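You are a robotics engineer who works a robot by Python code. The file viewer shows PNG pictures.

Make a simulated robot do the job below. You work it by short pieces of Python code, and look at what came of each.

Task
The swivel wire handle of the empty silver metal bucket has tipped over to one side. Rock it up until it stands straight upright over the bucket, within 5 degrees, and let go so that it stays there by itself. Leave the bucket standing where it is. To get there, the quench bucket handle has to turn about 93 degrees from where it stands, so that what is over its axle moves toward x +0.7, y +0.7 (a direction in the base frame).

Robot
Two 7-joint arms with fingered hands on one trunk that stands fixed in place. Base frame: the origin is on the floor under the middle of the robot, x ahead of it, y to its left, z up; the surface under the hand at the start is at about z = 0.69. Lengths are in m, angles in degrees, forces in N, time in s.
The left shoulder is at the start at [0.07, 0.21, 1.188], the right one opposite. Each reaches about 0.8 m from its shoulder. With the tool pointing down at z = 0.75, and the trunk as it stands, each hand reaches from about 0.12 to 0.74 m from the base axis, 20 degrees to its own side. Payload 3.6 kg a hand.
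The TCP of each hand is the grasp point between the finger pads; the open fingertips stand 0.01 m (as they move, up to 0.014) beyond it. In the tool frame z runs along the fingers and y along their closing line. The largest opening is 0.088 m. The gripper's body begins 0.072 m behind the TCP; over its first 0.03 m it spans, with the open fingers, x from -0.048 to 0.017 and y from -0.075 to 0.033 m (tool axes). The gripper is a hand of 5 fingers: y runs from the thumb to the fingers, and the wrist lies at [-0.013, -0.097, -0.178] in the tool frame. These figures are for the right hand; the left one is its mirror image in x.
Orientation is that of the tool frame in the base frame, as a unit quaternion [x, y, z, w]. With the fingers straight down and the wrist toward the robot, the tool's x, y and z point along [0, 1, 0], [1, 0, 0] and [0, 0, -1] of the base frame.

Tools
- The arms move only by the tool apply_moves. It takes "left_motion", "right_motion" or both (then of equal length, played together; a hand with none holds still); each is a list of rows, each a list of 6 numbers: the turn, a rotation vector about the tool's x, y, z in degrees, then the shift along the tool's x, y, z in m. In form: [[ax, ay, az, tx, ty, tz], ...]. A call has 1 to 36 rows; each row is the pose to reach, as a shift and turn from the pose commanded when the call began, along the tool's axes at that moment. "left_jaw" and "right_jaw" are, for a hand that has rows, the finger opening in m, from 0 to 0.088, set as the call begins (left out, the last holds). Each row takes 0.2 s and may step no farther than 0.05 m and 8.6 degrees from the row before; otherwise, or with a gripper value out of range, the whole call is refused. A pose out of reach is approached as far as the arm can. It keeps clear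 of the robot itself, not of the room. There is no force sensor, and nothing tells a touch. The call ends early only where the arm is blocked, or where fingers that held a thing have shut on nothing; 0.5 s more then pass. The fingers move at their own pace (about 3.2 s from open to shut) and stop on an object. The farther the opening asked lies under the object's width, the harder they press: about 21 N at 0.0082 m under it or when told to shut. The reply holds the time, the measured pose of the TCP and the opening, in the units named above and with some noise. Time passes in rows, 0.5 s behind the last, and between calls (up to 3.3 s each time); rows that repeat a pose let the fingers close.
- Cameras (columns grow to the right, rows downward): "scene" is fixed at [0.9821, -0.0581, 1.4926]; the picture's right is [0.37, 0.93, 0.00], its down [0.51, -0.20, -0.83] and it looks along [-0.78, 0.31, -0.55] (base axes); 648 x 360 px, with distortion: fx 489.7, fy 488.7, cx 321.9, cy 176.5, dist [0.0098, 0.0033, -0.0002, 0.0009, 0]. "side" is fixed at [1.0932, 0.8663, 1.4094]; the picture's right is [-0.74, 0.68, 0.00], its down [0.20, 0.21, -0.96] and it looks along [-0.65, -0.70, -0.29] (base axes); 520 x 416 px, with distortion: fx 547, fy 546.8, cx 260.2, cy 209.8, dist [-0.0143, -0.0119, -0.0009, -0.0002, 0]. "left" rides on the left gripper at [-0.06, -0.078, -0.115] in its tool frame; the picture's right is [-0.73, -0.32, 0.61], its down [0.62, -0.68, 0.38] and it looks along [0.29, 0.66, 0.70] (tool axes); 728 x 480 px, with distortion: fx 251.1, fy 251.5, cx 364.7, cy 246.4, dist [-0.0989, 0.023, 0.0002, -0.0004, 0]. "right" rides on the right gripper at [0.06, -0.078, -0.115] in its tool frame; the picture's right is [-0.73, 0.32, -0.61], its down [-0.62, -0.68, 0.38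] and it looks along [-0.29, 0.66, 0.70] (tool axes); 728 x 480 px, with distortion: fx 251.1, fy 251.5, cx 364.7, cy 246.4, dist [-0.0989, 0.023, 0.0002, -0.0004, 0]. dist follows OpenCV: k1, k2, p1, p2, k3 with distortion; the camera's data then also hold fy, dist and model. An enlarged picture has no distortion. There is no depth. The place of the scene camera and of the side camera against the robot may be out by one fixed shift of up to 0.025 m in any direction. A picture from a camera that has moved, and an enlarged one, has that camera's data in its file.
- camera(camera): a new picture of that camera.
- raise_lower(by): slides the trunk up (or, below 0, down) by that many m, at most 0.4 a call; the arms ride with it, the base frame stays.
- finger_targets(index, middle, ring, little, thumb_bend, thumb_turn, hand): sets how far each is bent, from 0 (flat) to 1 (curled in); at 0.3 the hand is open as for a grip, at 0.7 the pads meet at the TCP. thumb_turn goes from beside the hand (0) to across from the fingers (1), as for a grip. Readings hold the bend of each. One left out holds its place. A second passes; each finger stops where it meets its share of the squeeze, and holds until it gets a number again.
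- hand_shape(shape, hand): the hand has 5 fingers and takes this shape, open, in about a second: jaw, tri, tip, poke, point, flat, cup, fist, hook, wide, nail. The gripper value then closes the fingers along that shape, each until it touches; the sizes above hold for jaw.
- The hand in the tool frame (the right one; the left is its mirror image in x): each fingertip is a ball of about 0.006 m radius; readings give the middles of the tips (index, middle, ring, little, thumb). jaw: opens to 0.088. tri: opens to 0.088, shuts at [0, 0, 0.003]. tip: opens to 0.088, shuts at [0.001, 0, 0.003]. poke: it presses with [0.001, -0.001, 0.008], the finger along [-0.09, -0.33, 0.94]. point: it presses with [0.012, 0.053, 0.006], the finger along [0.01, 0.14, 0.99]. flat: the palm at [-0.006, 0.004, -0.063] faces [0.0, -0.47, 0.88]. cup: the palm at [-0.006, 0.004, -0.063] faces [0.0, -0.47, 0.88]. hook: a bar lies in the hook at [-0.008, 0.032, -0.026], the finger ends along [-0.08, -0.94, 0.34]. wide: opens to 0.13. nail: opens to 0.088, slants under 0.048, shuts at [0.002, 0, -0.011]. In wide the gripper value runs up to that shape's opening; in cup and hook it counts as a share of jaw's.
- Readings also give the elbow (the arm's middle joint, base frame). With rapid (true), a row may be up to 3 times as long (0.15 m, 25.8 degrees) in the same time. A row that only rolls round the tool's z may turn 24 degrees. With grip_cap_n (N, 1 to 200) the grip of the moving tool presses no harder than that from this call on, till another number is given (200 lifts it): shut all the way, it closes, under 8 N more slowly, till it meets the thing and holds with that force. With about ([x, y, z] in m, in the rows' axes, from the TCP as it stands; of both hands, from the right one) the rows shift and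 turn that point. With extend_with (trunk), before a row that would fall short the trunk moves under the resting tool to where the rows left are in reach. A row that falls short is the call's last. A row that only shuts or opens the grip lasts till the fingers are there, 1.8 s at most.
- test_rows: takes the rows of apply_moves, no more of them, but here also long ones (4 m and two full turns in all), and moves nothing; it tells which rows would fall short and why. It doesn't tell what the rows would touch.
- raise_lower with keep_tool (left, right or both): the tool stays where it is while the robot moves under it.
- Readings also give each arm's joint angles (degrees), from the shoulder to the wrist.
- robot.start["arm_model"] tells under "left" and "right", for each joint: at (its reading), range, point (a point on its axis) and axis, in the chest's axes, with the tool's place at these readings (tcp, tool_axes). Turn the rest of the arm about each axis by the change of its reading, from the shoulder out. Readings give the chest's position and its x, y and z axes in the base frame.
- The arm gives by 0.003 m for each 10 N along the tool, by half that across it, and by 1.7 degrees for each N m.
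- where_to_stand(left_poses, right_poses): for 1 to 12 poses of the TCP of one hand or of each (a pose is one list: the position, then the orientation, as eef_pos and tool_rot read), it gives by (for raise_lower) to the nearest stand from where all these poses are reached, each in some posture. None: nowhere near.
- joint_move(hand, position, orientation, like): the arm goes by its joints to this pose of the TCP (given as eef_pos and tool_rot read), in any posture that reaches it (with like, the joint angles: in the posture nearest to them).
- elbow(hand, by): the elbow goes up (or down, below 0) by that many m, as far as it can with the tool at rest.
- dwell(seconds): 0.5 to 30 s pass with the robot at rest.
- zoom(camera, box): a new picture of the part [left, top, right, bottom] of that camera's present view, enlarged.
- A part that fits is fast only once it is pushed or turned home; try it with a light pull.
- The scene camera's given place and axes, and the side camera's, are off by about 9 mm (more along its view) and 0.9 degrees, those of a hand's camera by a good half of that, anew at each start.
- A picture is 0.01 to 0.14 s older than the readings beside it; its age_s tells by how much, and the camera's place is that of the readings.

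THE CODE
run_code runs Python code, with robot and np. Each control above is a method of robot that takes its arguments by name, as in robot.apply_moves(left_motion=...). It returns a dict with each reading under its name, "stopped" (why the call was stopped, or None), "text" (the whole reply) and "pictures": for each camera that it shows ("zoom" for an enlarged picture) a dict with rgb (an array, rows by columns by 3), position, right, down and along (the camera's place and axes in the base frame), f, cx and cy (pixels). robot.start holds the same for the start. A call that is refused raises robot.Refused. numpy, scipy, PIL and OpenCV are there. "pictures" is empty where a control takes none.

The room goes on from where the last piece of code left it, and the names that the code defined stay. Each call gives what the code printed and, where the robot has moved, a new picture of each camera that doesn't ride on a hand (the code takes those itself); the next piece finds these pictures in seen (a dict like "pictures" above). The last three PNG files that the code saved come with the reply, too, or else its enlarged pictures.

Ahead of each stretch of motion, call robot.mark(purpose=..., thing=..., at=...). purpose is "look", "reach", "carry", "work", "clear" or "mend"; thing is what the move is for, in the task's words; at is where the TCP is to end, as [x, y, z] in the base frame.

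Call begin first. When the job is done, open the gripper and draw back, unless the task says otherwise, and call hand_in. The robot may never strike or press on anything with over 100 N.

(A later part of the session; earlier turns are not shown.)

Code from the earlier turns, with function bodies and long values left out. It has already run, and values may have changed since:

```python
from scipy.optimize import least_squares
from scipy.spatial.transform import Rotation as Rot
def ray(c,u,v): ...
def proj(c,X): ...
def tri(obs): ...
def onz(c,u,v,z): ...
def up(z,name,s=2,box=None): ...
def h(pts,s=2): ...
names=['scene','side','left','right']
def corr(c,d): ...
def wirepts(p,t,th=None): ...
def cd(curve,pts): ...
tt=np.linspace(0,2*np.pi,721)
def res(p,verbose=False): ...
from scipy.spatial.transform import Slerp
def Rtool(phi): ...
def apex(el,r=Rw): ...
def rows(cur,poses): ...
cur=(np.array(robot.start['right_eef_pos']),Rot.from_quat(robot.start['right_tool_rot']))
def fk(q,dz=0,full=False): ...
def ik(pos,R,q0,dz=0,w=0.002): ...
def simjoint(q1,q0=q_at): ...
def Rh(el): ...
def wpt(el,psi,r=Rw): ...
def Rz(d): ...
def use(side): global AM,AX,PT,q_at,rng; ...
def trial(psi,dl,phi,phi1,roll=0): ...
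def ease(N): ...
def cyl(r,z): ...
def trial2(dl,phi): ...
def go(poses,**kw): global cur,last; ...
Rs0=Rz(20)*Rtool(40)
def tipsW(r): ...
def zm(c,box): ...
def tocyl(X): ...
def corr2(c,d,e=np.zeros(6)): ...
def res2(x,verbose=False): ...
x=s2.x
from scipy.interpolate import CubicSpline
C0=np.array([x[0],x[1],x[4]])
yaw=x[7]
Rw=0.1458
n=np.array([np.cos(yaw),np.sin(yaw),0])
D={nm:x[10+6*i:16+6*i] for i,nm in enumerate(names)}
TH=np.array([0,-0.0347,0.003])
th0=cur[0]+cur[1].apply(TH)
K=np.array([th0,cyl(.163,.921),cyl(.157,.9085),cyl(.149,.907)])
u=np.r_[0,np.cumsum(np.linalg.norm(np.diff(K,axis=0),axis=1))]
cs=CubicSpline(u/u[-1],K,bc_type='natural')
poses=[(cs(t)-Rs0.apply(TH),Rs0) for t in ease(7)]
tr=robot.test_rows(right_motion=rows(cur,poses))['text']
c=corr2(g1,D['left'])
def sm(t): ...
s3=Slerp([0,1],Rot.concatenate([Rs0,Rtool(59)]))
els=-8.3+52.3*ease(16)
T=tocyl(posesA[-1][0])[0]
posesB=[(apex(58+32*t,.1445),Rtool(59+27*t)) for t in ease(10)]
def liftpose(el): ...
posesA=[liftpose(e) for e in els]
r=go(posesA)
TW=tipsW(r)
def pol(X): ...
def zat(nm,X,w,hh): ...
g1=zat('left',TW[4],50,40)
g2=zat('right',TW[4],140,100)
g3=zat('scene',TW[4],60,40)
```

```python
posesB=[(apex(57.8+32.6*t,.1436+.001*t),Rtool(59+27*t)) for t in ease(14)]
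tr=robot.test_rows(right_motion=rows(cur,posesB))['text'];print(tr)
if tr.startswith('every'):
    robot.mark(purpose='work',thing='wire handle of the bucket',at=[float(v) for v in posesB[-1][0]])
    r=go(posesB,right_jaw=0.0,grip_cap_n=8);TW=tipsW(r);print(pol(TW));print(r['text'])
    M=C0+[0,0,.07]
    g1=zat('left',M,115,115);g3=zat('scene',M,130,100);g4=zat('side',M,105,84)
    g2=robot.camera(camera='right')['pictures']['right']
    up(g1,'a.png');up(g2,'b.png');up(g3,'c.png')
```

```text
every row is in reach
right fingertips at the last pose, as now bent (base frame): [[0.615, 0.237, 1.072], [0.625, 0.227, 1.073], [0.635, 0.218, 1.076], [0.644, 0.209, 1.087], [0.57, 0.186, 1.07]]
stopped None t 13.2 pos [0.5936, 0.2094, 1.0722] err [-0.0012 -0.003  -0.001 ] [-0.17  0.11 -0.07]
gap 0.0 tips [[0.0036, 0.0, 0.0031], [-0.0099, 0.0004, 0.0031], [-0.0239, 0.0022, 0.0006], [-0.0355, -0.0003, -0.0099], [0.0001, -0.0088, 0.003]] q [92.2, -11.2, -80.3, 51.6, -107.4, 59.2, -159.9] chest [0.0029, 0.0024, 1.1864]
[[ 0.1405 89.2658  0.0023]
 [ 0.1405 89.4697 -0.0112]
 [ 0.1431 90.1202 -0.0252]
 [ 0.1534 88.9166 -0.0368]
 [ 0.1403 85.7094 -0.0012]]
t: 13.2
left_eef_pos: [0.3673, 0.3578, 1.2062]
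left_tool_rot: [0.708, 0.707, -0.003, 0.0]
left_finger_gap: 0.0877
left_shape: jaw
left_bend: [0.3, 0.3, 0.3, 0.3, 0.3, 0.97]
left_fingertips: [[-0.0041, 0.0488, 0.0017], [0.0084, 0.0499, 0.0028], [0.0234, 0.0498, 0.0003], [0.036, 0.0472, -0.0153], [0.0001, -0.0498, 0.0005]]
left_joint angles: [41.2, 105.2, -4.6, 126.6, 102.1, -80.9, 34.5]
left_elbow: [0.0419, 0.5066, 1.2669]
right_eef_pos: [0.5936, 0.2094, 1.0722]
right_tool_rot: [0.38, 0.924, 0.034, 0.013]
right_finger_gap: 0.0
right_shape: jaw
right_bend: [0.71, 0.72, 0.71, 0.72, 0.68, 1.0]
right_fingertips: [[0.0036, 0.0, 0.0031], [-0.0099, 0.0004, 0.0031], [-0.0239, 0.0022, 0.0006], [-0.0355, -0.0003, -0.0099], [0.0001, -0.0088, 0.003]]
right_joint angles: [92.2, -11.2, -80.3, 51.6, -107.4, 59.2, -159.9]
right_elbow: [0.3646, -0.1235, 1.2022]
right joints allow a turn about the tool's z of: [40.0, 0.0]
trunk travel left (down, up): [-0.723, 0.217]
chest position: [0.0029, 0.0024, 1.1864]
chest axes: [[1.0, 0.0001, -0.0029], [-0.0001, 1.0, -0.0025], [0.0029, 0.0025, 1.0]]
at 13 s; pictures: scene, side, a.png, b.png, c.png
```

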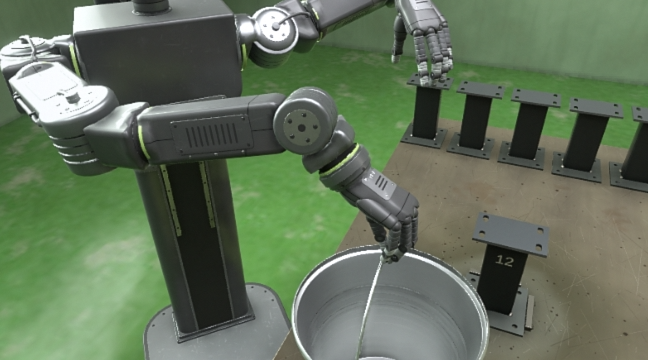

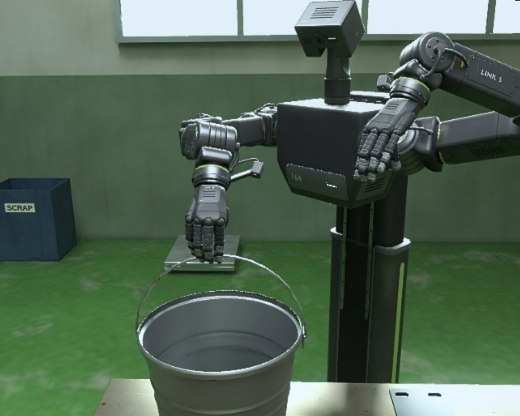

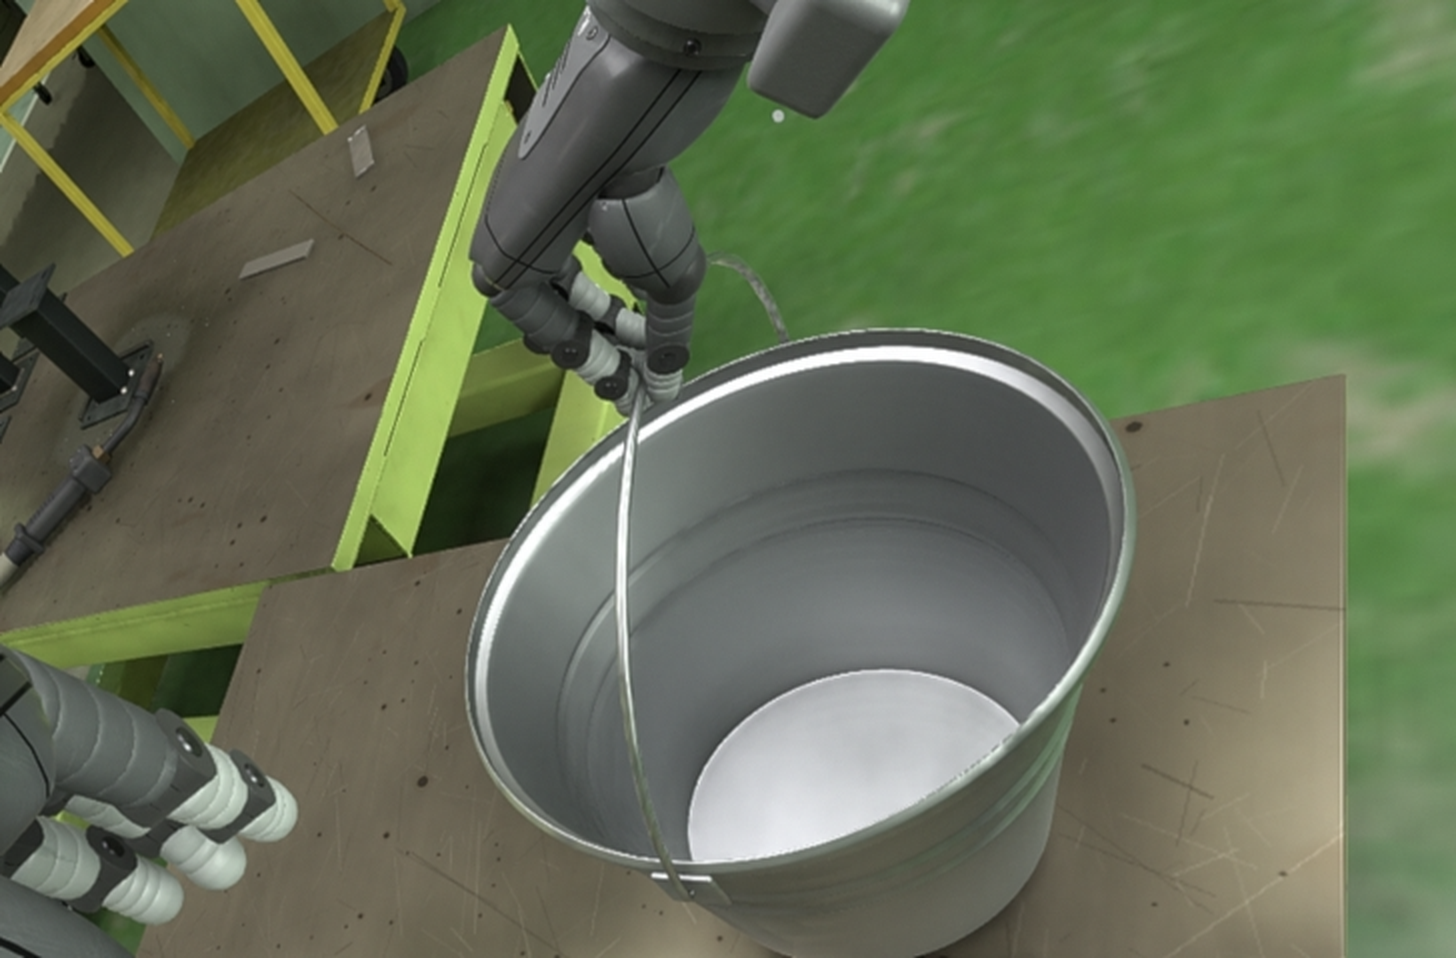

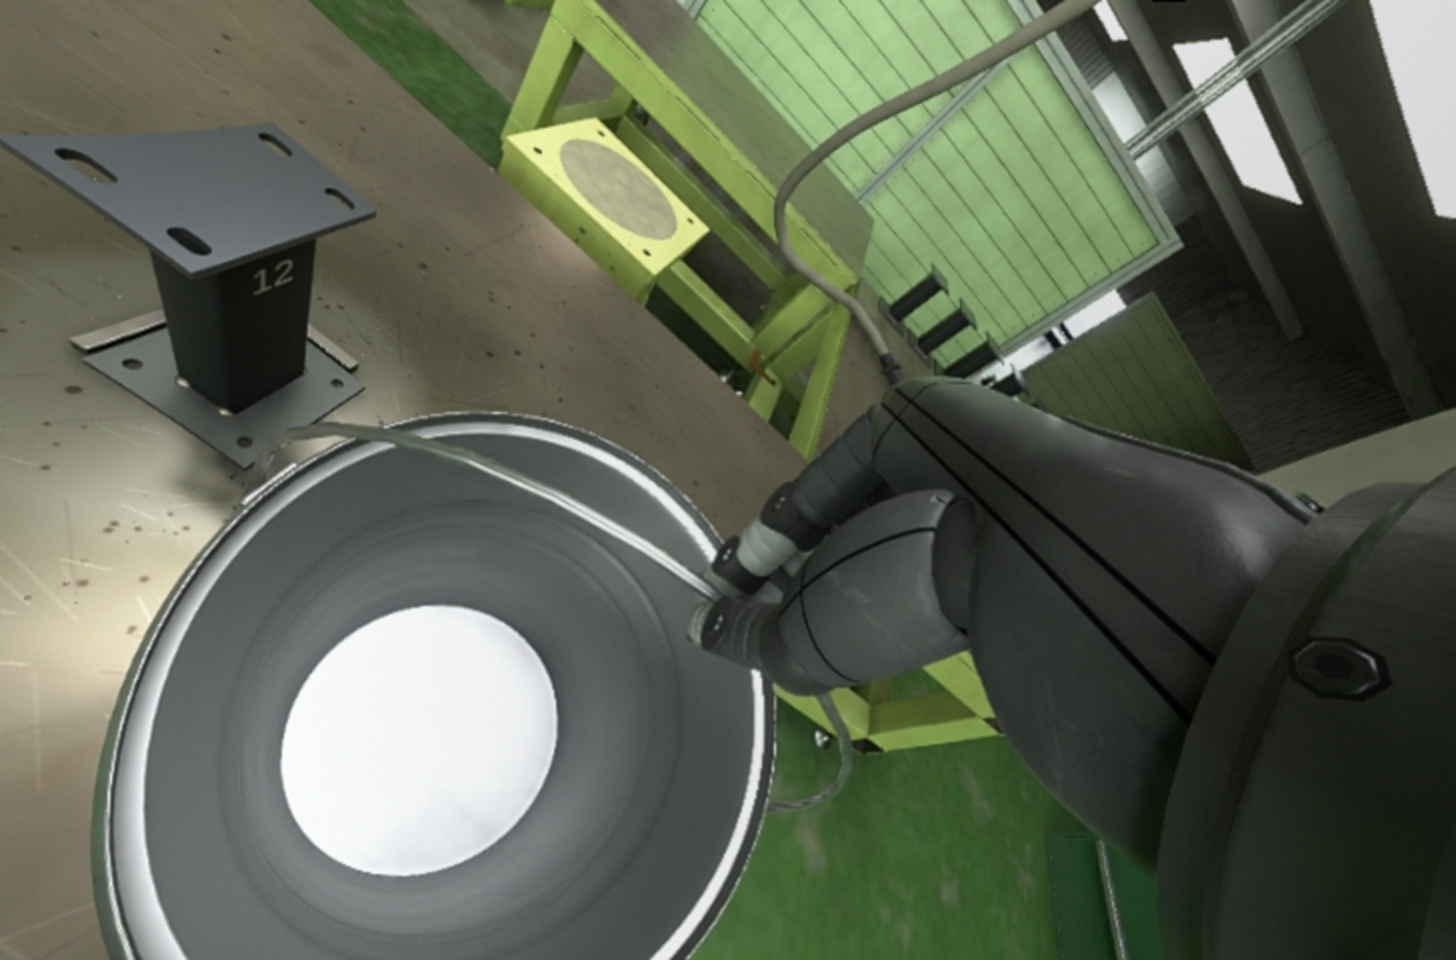

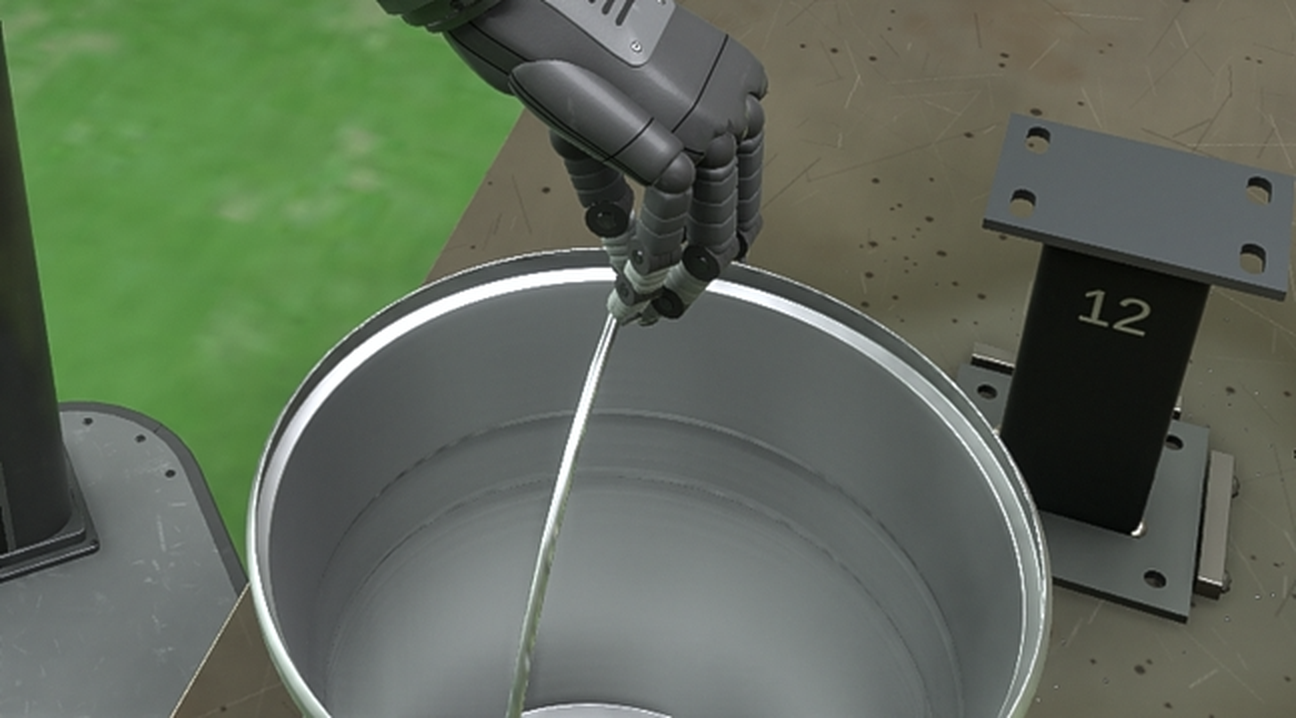

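```python
def angle(nm,c,rimp,wirep,pivp=None):
    C=np.c_[x[0]+x[3]*np.cos(tt),x[1]+x[3]*np.sin(tt),x[2]+0*tt]
    def f(v):
        cc=corr2(c,D[nm],v[1:]);W=wirepts(x,np.linspace(0,np.pi,17),v[0])
        return np.r_[cd(proj(cc,C),rimp),cd(proj(cc,W),wirep),v[1:4]/np.radians(.15),v[4:]/.002]
    s=least_squares(f,np.zeros(7),x_scale=.01);print(nm,'tilt (+ = toward the start side)',round(np.degrees(s.x[0]),2),'rms',s.fun.std().round(2),s.x[1:].round(4))
angle('left',g1,h([(900,328),(780,345),(560,478),(490,585),(469,680),(495,770),(570,840),(720,862),(850,833),(980,758),(1070,672),(1125,545),(1105,420),(1020,350)]),h([(632,440),(623,520),(621,600),(626,700),(641,790),(662,853),(720,259),(750,277),(778,320)]))
angle('scene',g3,h([(580,248),(440,277),(330,355),(265,460),(252,560),(290,665),(800,282),(920,354),(1010,460),(1043,580),(1025,690)]),h([(610,330),(586,400),(562,480),(541,570),(526,650),(516,710)]))
angle('right',g2,h([(480,411),(600,437),(690,503),(772,710),(760,840),(700,940),(330,448),(210,545),(140,675),(110,810),(125,930)]),h([(700,587),(630,539),(550,494),(470,459),(390,436),(330,429),(847,760),(825,793),(790,806)]))
g5=zat('left',TW[4],30,24);g6=zat('scene',TW[4],40,24);up(g5,'a.png');up(g6,'b.png');up(g4,'c.png')
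```

```text
left tilt (+ = toward the start side) 2.21 rms 0.75 [ 0.0003 -0.0012  0.0014  0.0008  0.      0.0003]
scene tilt (+ = toward the start side) 2.59 rms 0.56 [-0.0005  0.0002 -0.0002  0.0005 -0.0001 -0.0009]
right tilt (+ = toward the start side) 2.46 rms 0.85 [ 0.001  -0.0008 -0.0016 -0.0018  0.0011  0.0001]
at 13 s; pictures: a.png, b.png, c.png
```

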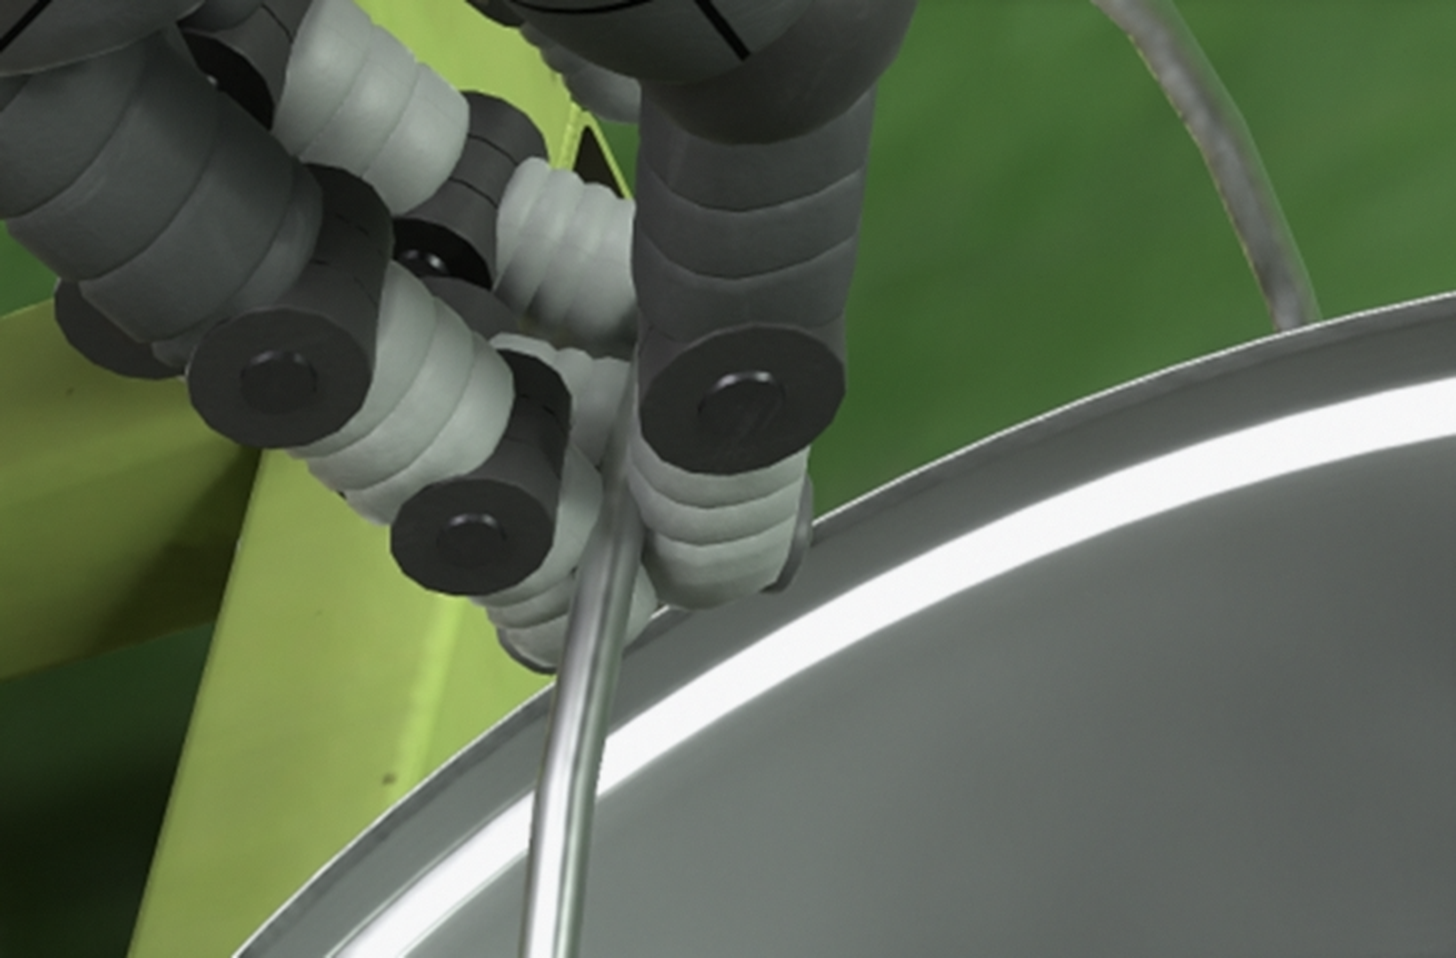

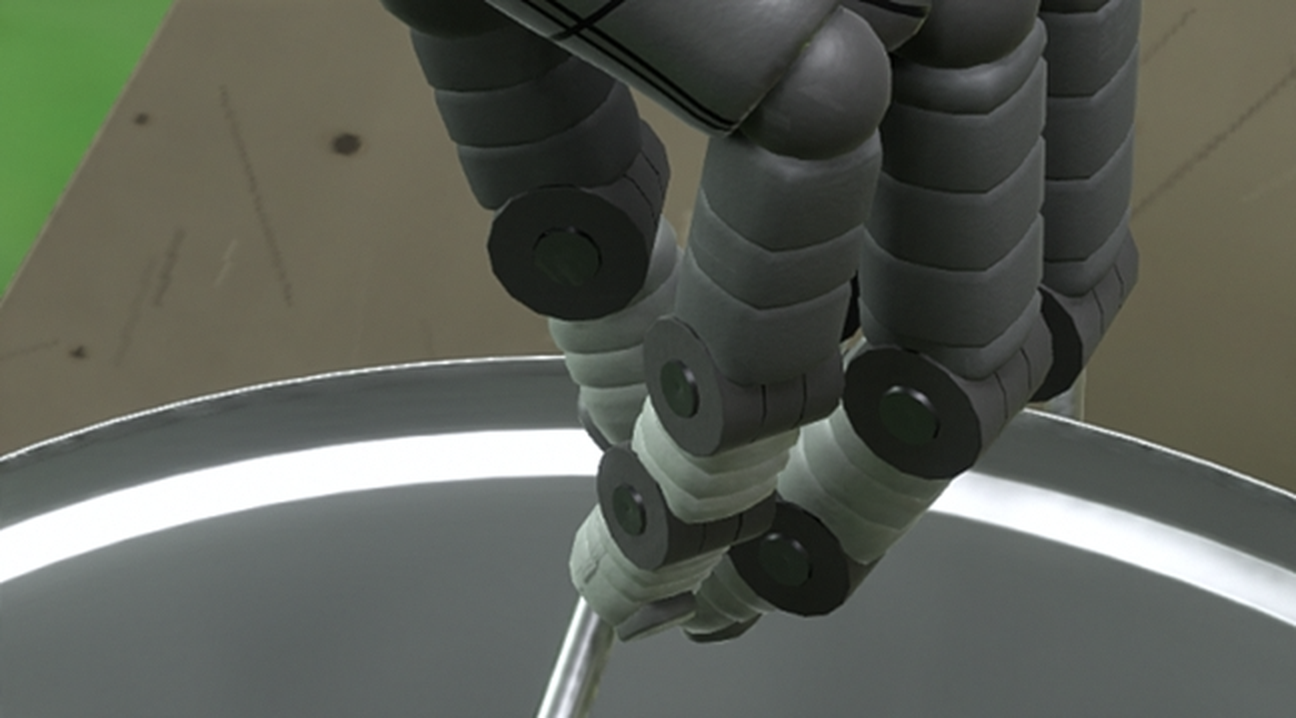

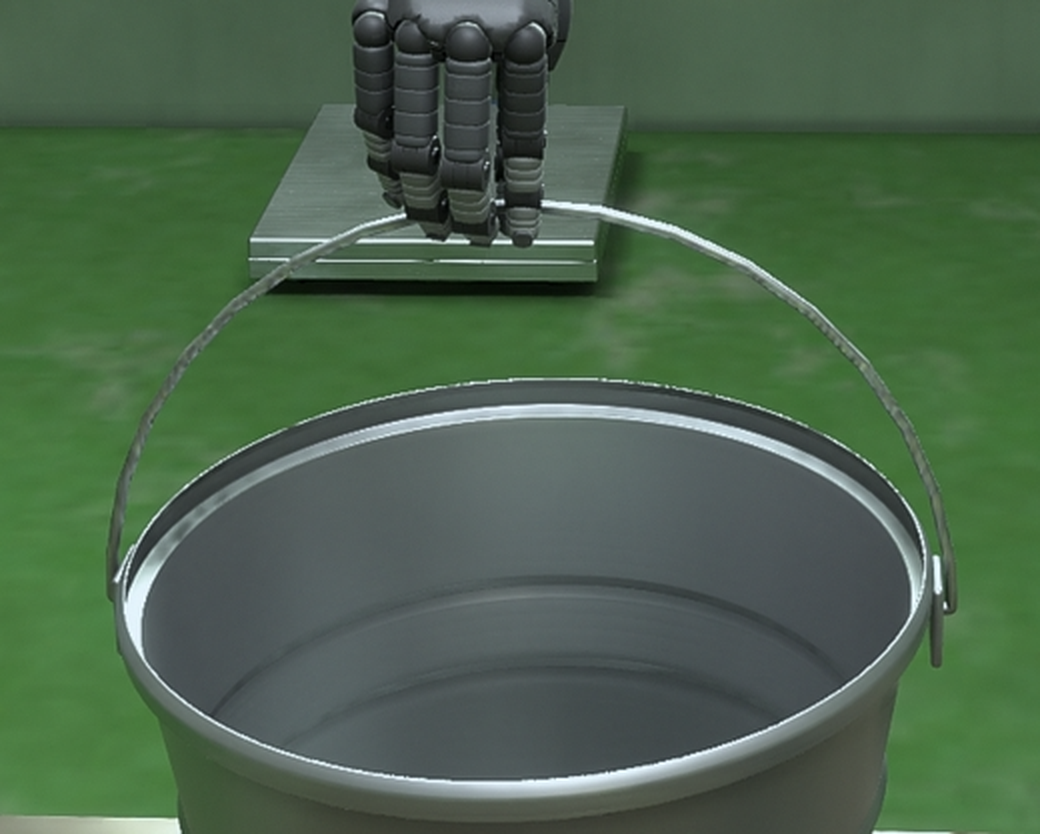

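```python
posesC=[(apex(90.4+2.4*t,.1446),Rtool(86)) for t in ease(3)]
tr=robot.test_rows(right_motion=rows(cur,posesC+[(posesC[-1][0]+[0,0,.03],Rtool(86))]))['text'];print(tr)
if tr.startswith('every'):
    robot.mark(purpose='work',thing='wire handle of the bucket',at=[float(v) for v in posesC[-1][0]])
    r=go(posesC);print(pol(tipsW(r)))
    if r['stopped'] is None and abs(pol(tipsW(r))[[0,4],1].mean()-90)<1.3:
        robot.mark(purpose='clear',thing='wire handle of the bucket',at=[float(v) for v in cur[0]])
        r=go([cur],right_jaw=0.05);print(pol(tipsW(r)))
    g1=zat('left',M,115,115);g3=zat('scene',M,130,100)
    g2=robot.camera(camera='right')['pictures']['right']
    up(g1,'a.png');up(g2,'b.png');up(g3,'c.png')
```

```text
every row is in reach
right fingertips at the last pose, as now bent (base frame): [[0.596, 0.217, 1.101], [0.606, 0.208, 1.101], [0.617, 0.198, 1.104], [0.623, 0.188, 1.114], [0.592, 0.208, 1.1]]
stopped None t 14.2 pos [0.598, 0.2131, 1.0725] err [-0.0011 -0.0036 -0.0006] [-0.11 -0.04 -0.08]
gap 0.0 tips [[0.0036, 0.0, 0.0031], [-0.0099, 0.0004, 0.0031], [-0.0239, 0.0022, 0.0006], [-0.0355, -0.0003, -0.0099], [0.0004, -0.0089, 0.0022]] q [94.6, -12.5, -85.6, 48.4, -101.4, 55.9, -160.8] chest [0.0027, 0.0033, 1.1901]
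[[ 0.1408 91.6278  0.0018]
 [ 0.1408 91.7905 -0.0117]
 [ 0.1436 92.395  -0.0257]
 [ 0.1538 91.0433 -0.0373]
 [ 0.1411 87.9699 -0.0014]]
stopped None t 15.7 pos [0.5975, 0.2148, 1.0737] err [-0.0016 -0.0019  0.0006] [-0.11 -0.04 -0.08]
gap 0.048 tips [[0.0053, 0.0318, 0.0037], [-0.0099, 0.0297, 0.0048], [-0.0239, 0.0313, 0.0016], [-0.0361, 0.0334, -0.0103], [-0.0001, -0.0324, 0.0015]] q [94.7, -12.7, -85.6, 48.2, -101.3, 55.9, -160.9] chest [0.0023, 0.0029, 1.1901]
[[  0.1482 104.2937   0.0051]
 [  0.1465 103.6613  -0.0101]
 [  0.1501 103.874   -0.0241]
 [  0.1621 103.2686  -0.0363]
 [  0.1439  78.9441  -0.0004]]
at 16 s; pictures: scene, side, a.png, b.png, c.png
```

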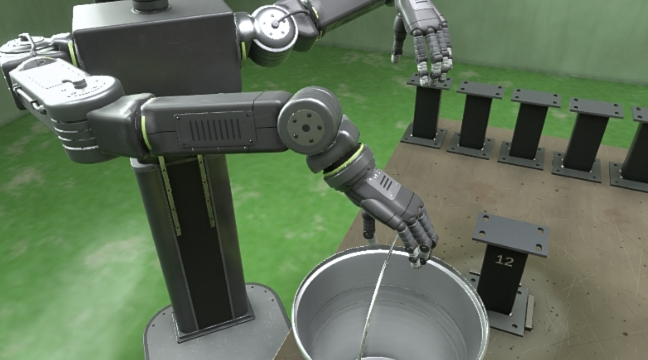

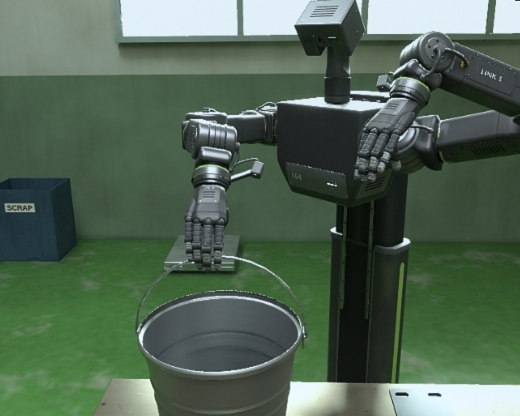

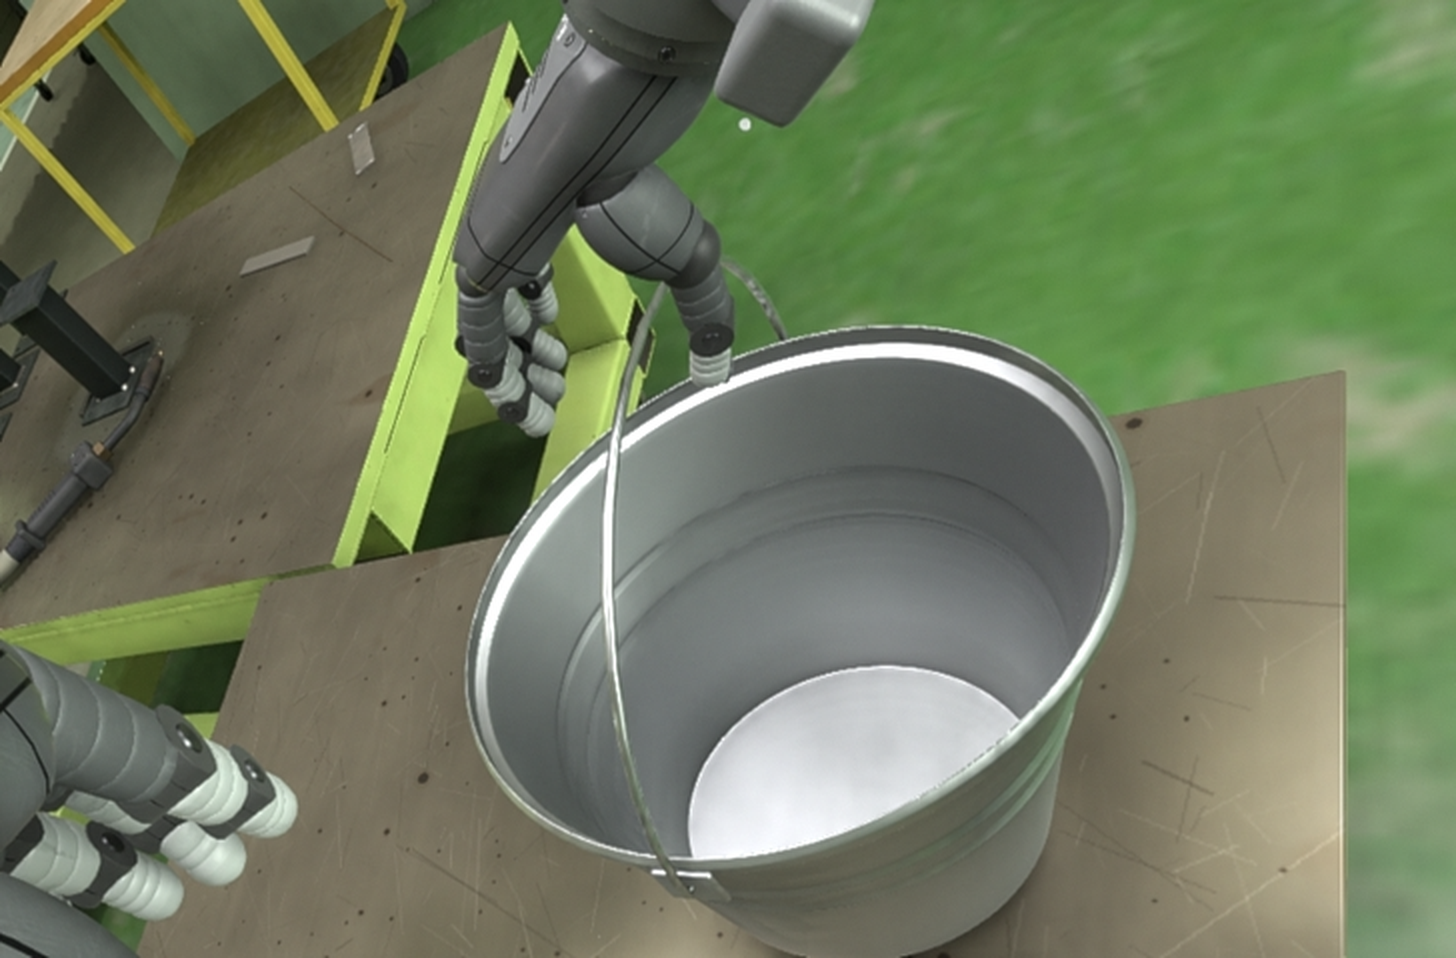

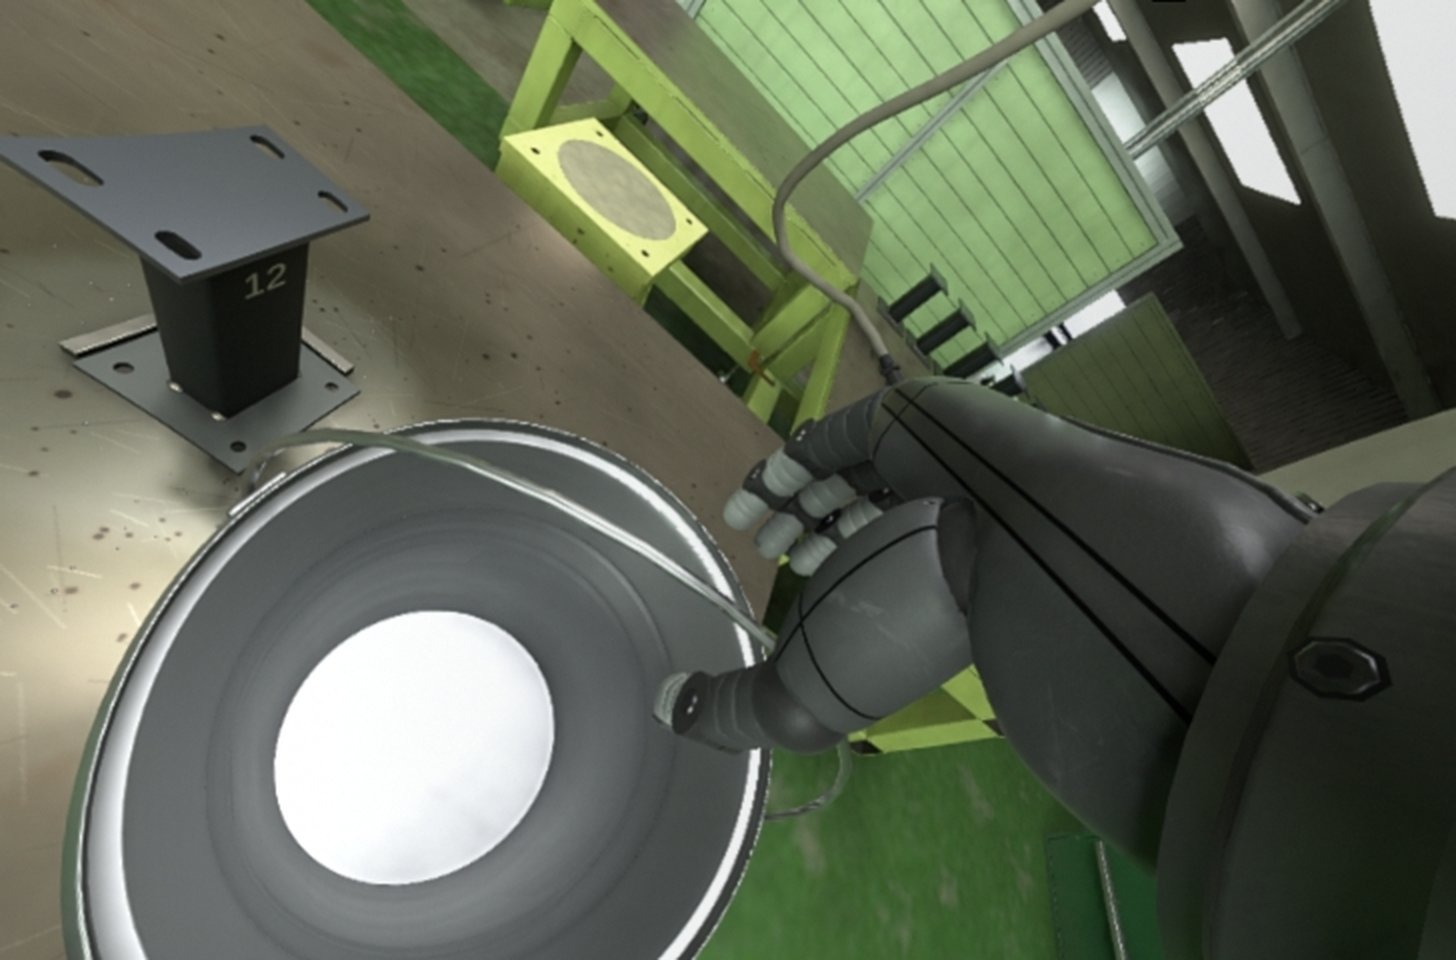

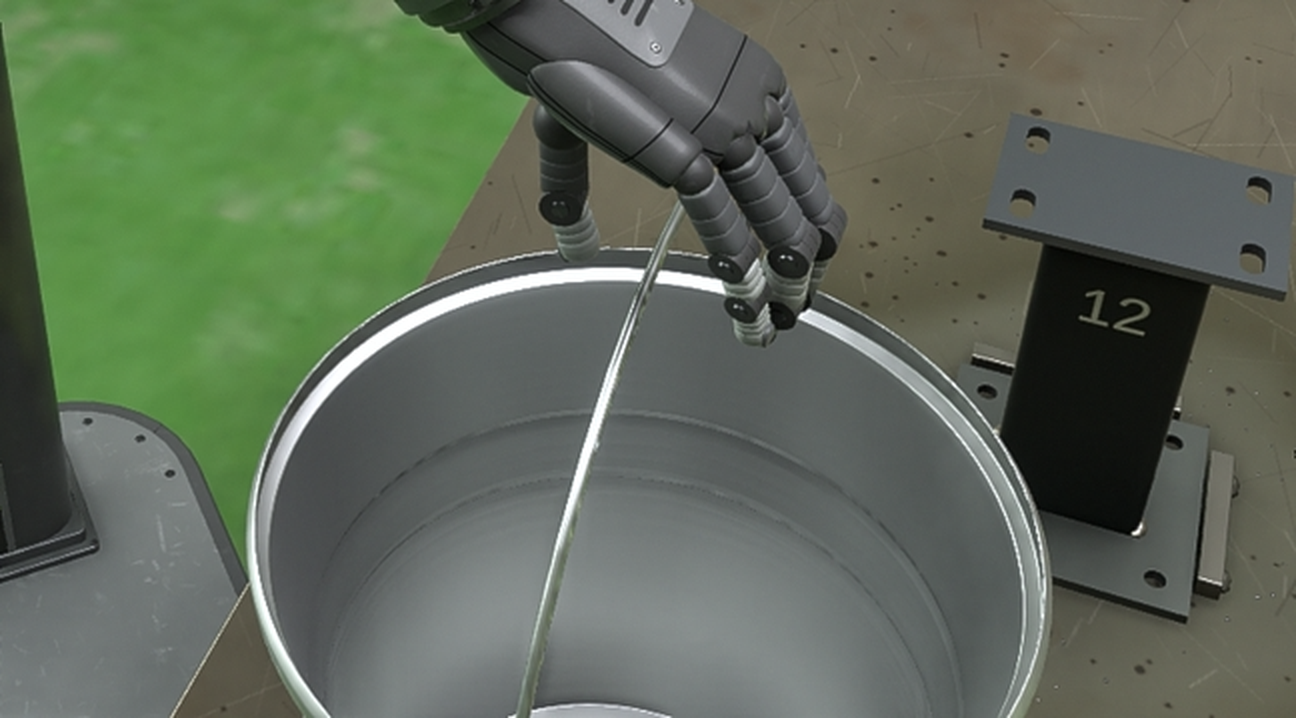

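```python
def angle(nm,c,rimp,wirep):
    C=np.c_[x[0]+x[3]*np.cos(tt),x[1]+x[3]*np.sin(tt),x[2]+0*tt]
    def f(v):
        cc=corr2(c,D[nm],v[1:]);W=wirepts(x,np.linspace(0,np.pi,17),v[0])
        return np.r_[cd(proj(cc,C),rimp),cd(proj(cc,W),wirep),v[1:4]/np.radians(.15),v[4:]/.002]
    s=least_squares(f,np.zeros(7),x_scale=.01);print(nm,'tilt',round(np.degrees(s.x[0]),2),'rms',s.fun.std().round(2),s.x[1:].round(4));return np.degrees(s.x[0])
a1=angle('left',g1,h([(900,325),(780,342),(560,475),(490,582),(469,677),(495,767),(570,837),(720,859),(850,830),(980,755),(1070,669),(1125,542),(1105,417),(1020,347)]),h([(636,350),(616,440),(608,520),(607,600),(616,700),(635,790),(660,850),(748,279),(776,318)]))
a2=angle('scene',g3,h([(580,248),(440,277),(330,355),(265,460),(252,560),(290,665),(800,282),(920,354),(1010,460),(1043,580),(1025,690)]),h([(675,215),(648,280),(628,330),(603,400),(578,480),(554,570),(536,650),(524,710)]))
p0_=cur[0];p1_=p0_+[0,0,.06];p2_=p0_+[0,0,.10]-0.09*n
poses=[((1-t)**2*p0_+2*t*(1-t)*p1_+t*t*p2_,Rtool(86-8*t*t)) for t in ease(9)]
tr=robot.test_rows(right_motion=rows(cur,poses))['text'];print(tr)
if max(abs(a1),abs(a2))<2.5 and tr.startswith('every'):
    robot.mark(purpose='clear',thing='wire handle of the bucket',at=[float(v) for v in p2_])
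    r=go(poses,right_jaw=0.088)
    k1=zat('left',M,115,115);k3=zat('scene',M,130,100)
    up(k1,'a.png');up(k3,'c.png')
```

```text
left tilt -0.01 rms 0.65 [ 0.0005 -0.0011  0.0012  0.001  -0.0001  0.0009]
scene tilt 0.39 rms 0.6 [-0.0006 -0.0007 -0.0013  0.0009 -0.     -0.001 ]
every row is in reach
right fingertips at the last pose, as now bent (base frame): [[0.553, 0.176, 1.176], [0.563, 0.164, 1.176], [0.573, 0.155, 1.179], [0.581, 0.146, 1.19], [0.513, 0.128, 1.165]]
stopped None t 17.9 pos [0.5354, 0.1514, 1.173] err [-0.0002 -0.0014 -0.0001] [-0.46 -0.11  0.28]
gap 0.0824 tips [[0.0047, 0.0471, 0.0028], [-0.01, 0.0506, 0.0044], [-0.0229, 0.0499, 0.0002], [-0.0357, 0.0447, -0.0133], [-0.0002, -0.0504, 0.0004]] q [108.0, 9.1, -87.0, 86.0, -102.9, 56.6, -139.0] chest [0.0021, 0.0009, 1.1876]
at 18 s; pictures: scene, side, a.png, c.png
```

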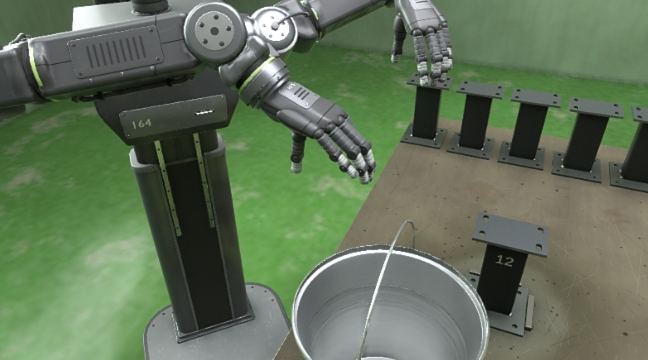

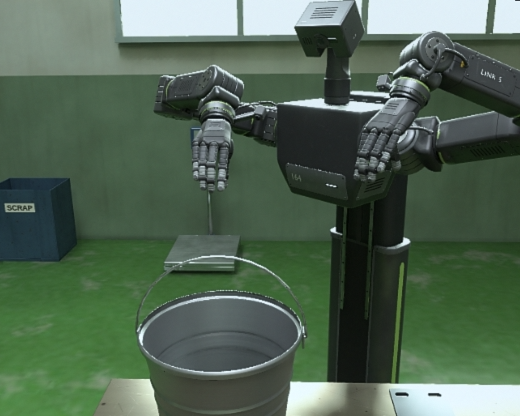

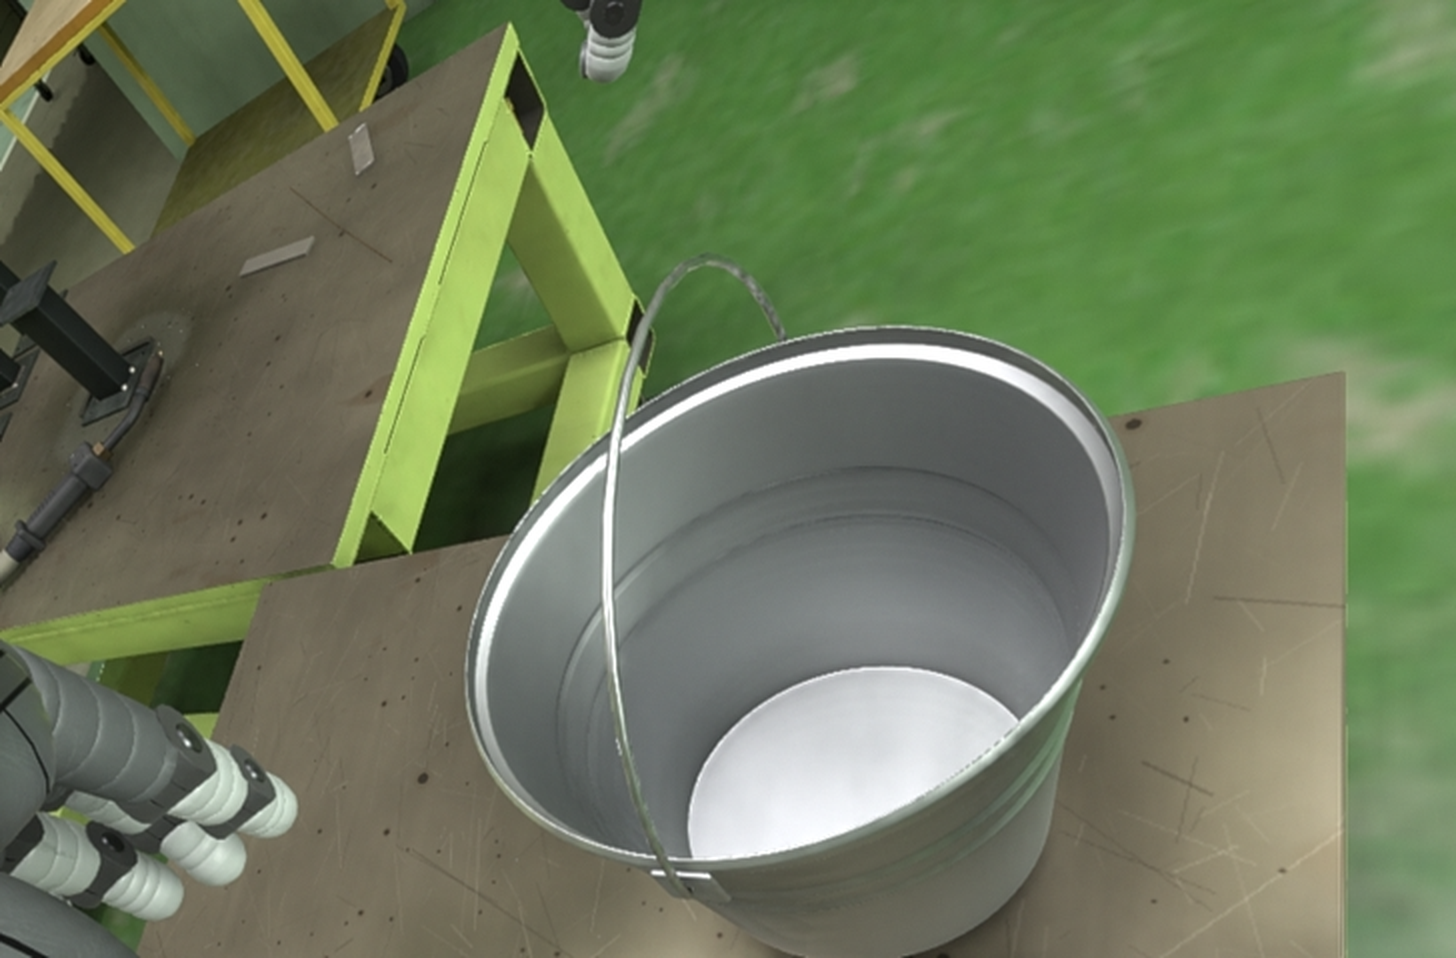

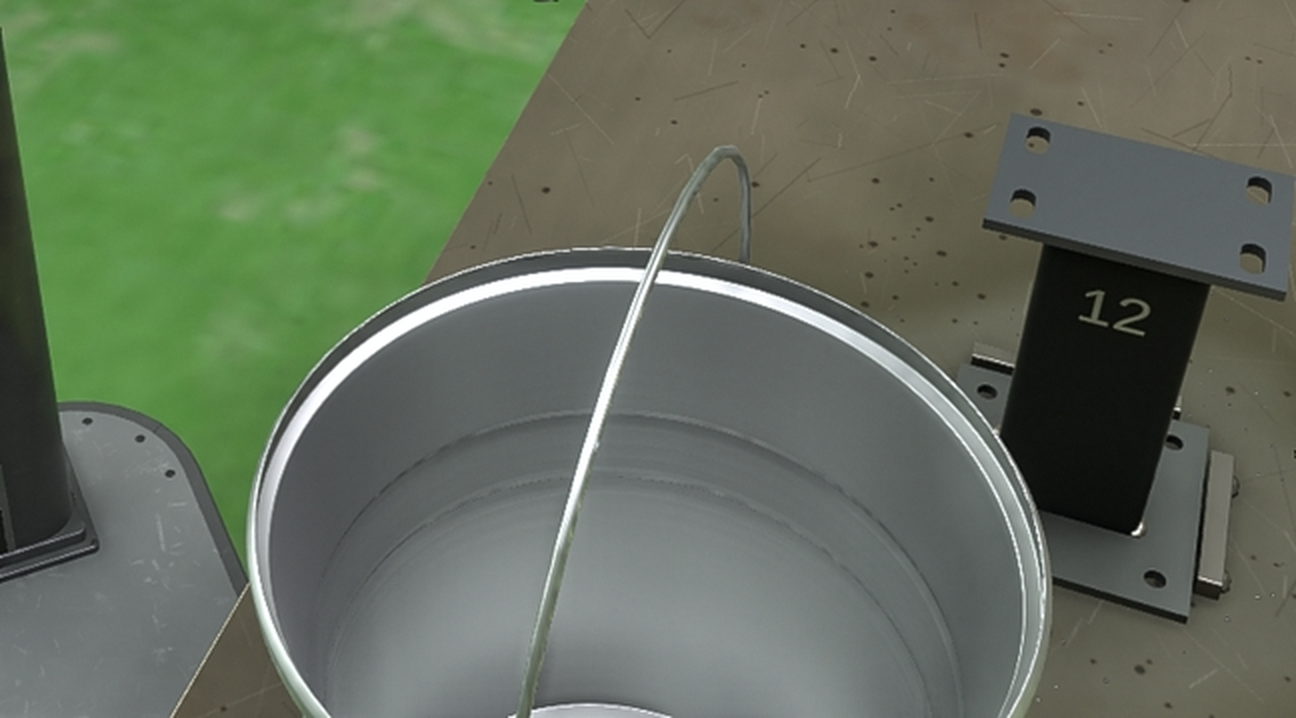

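Request:
hand_in()

```text
Handed in.
```

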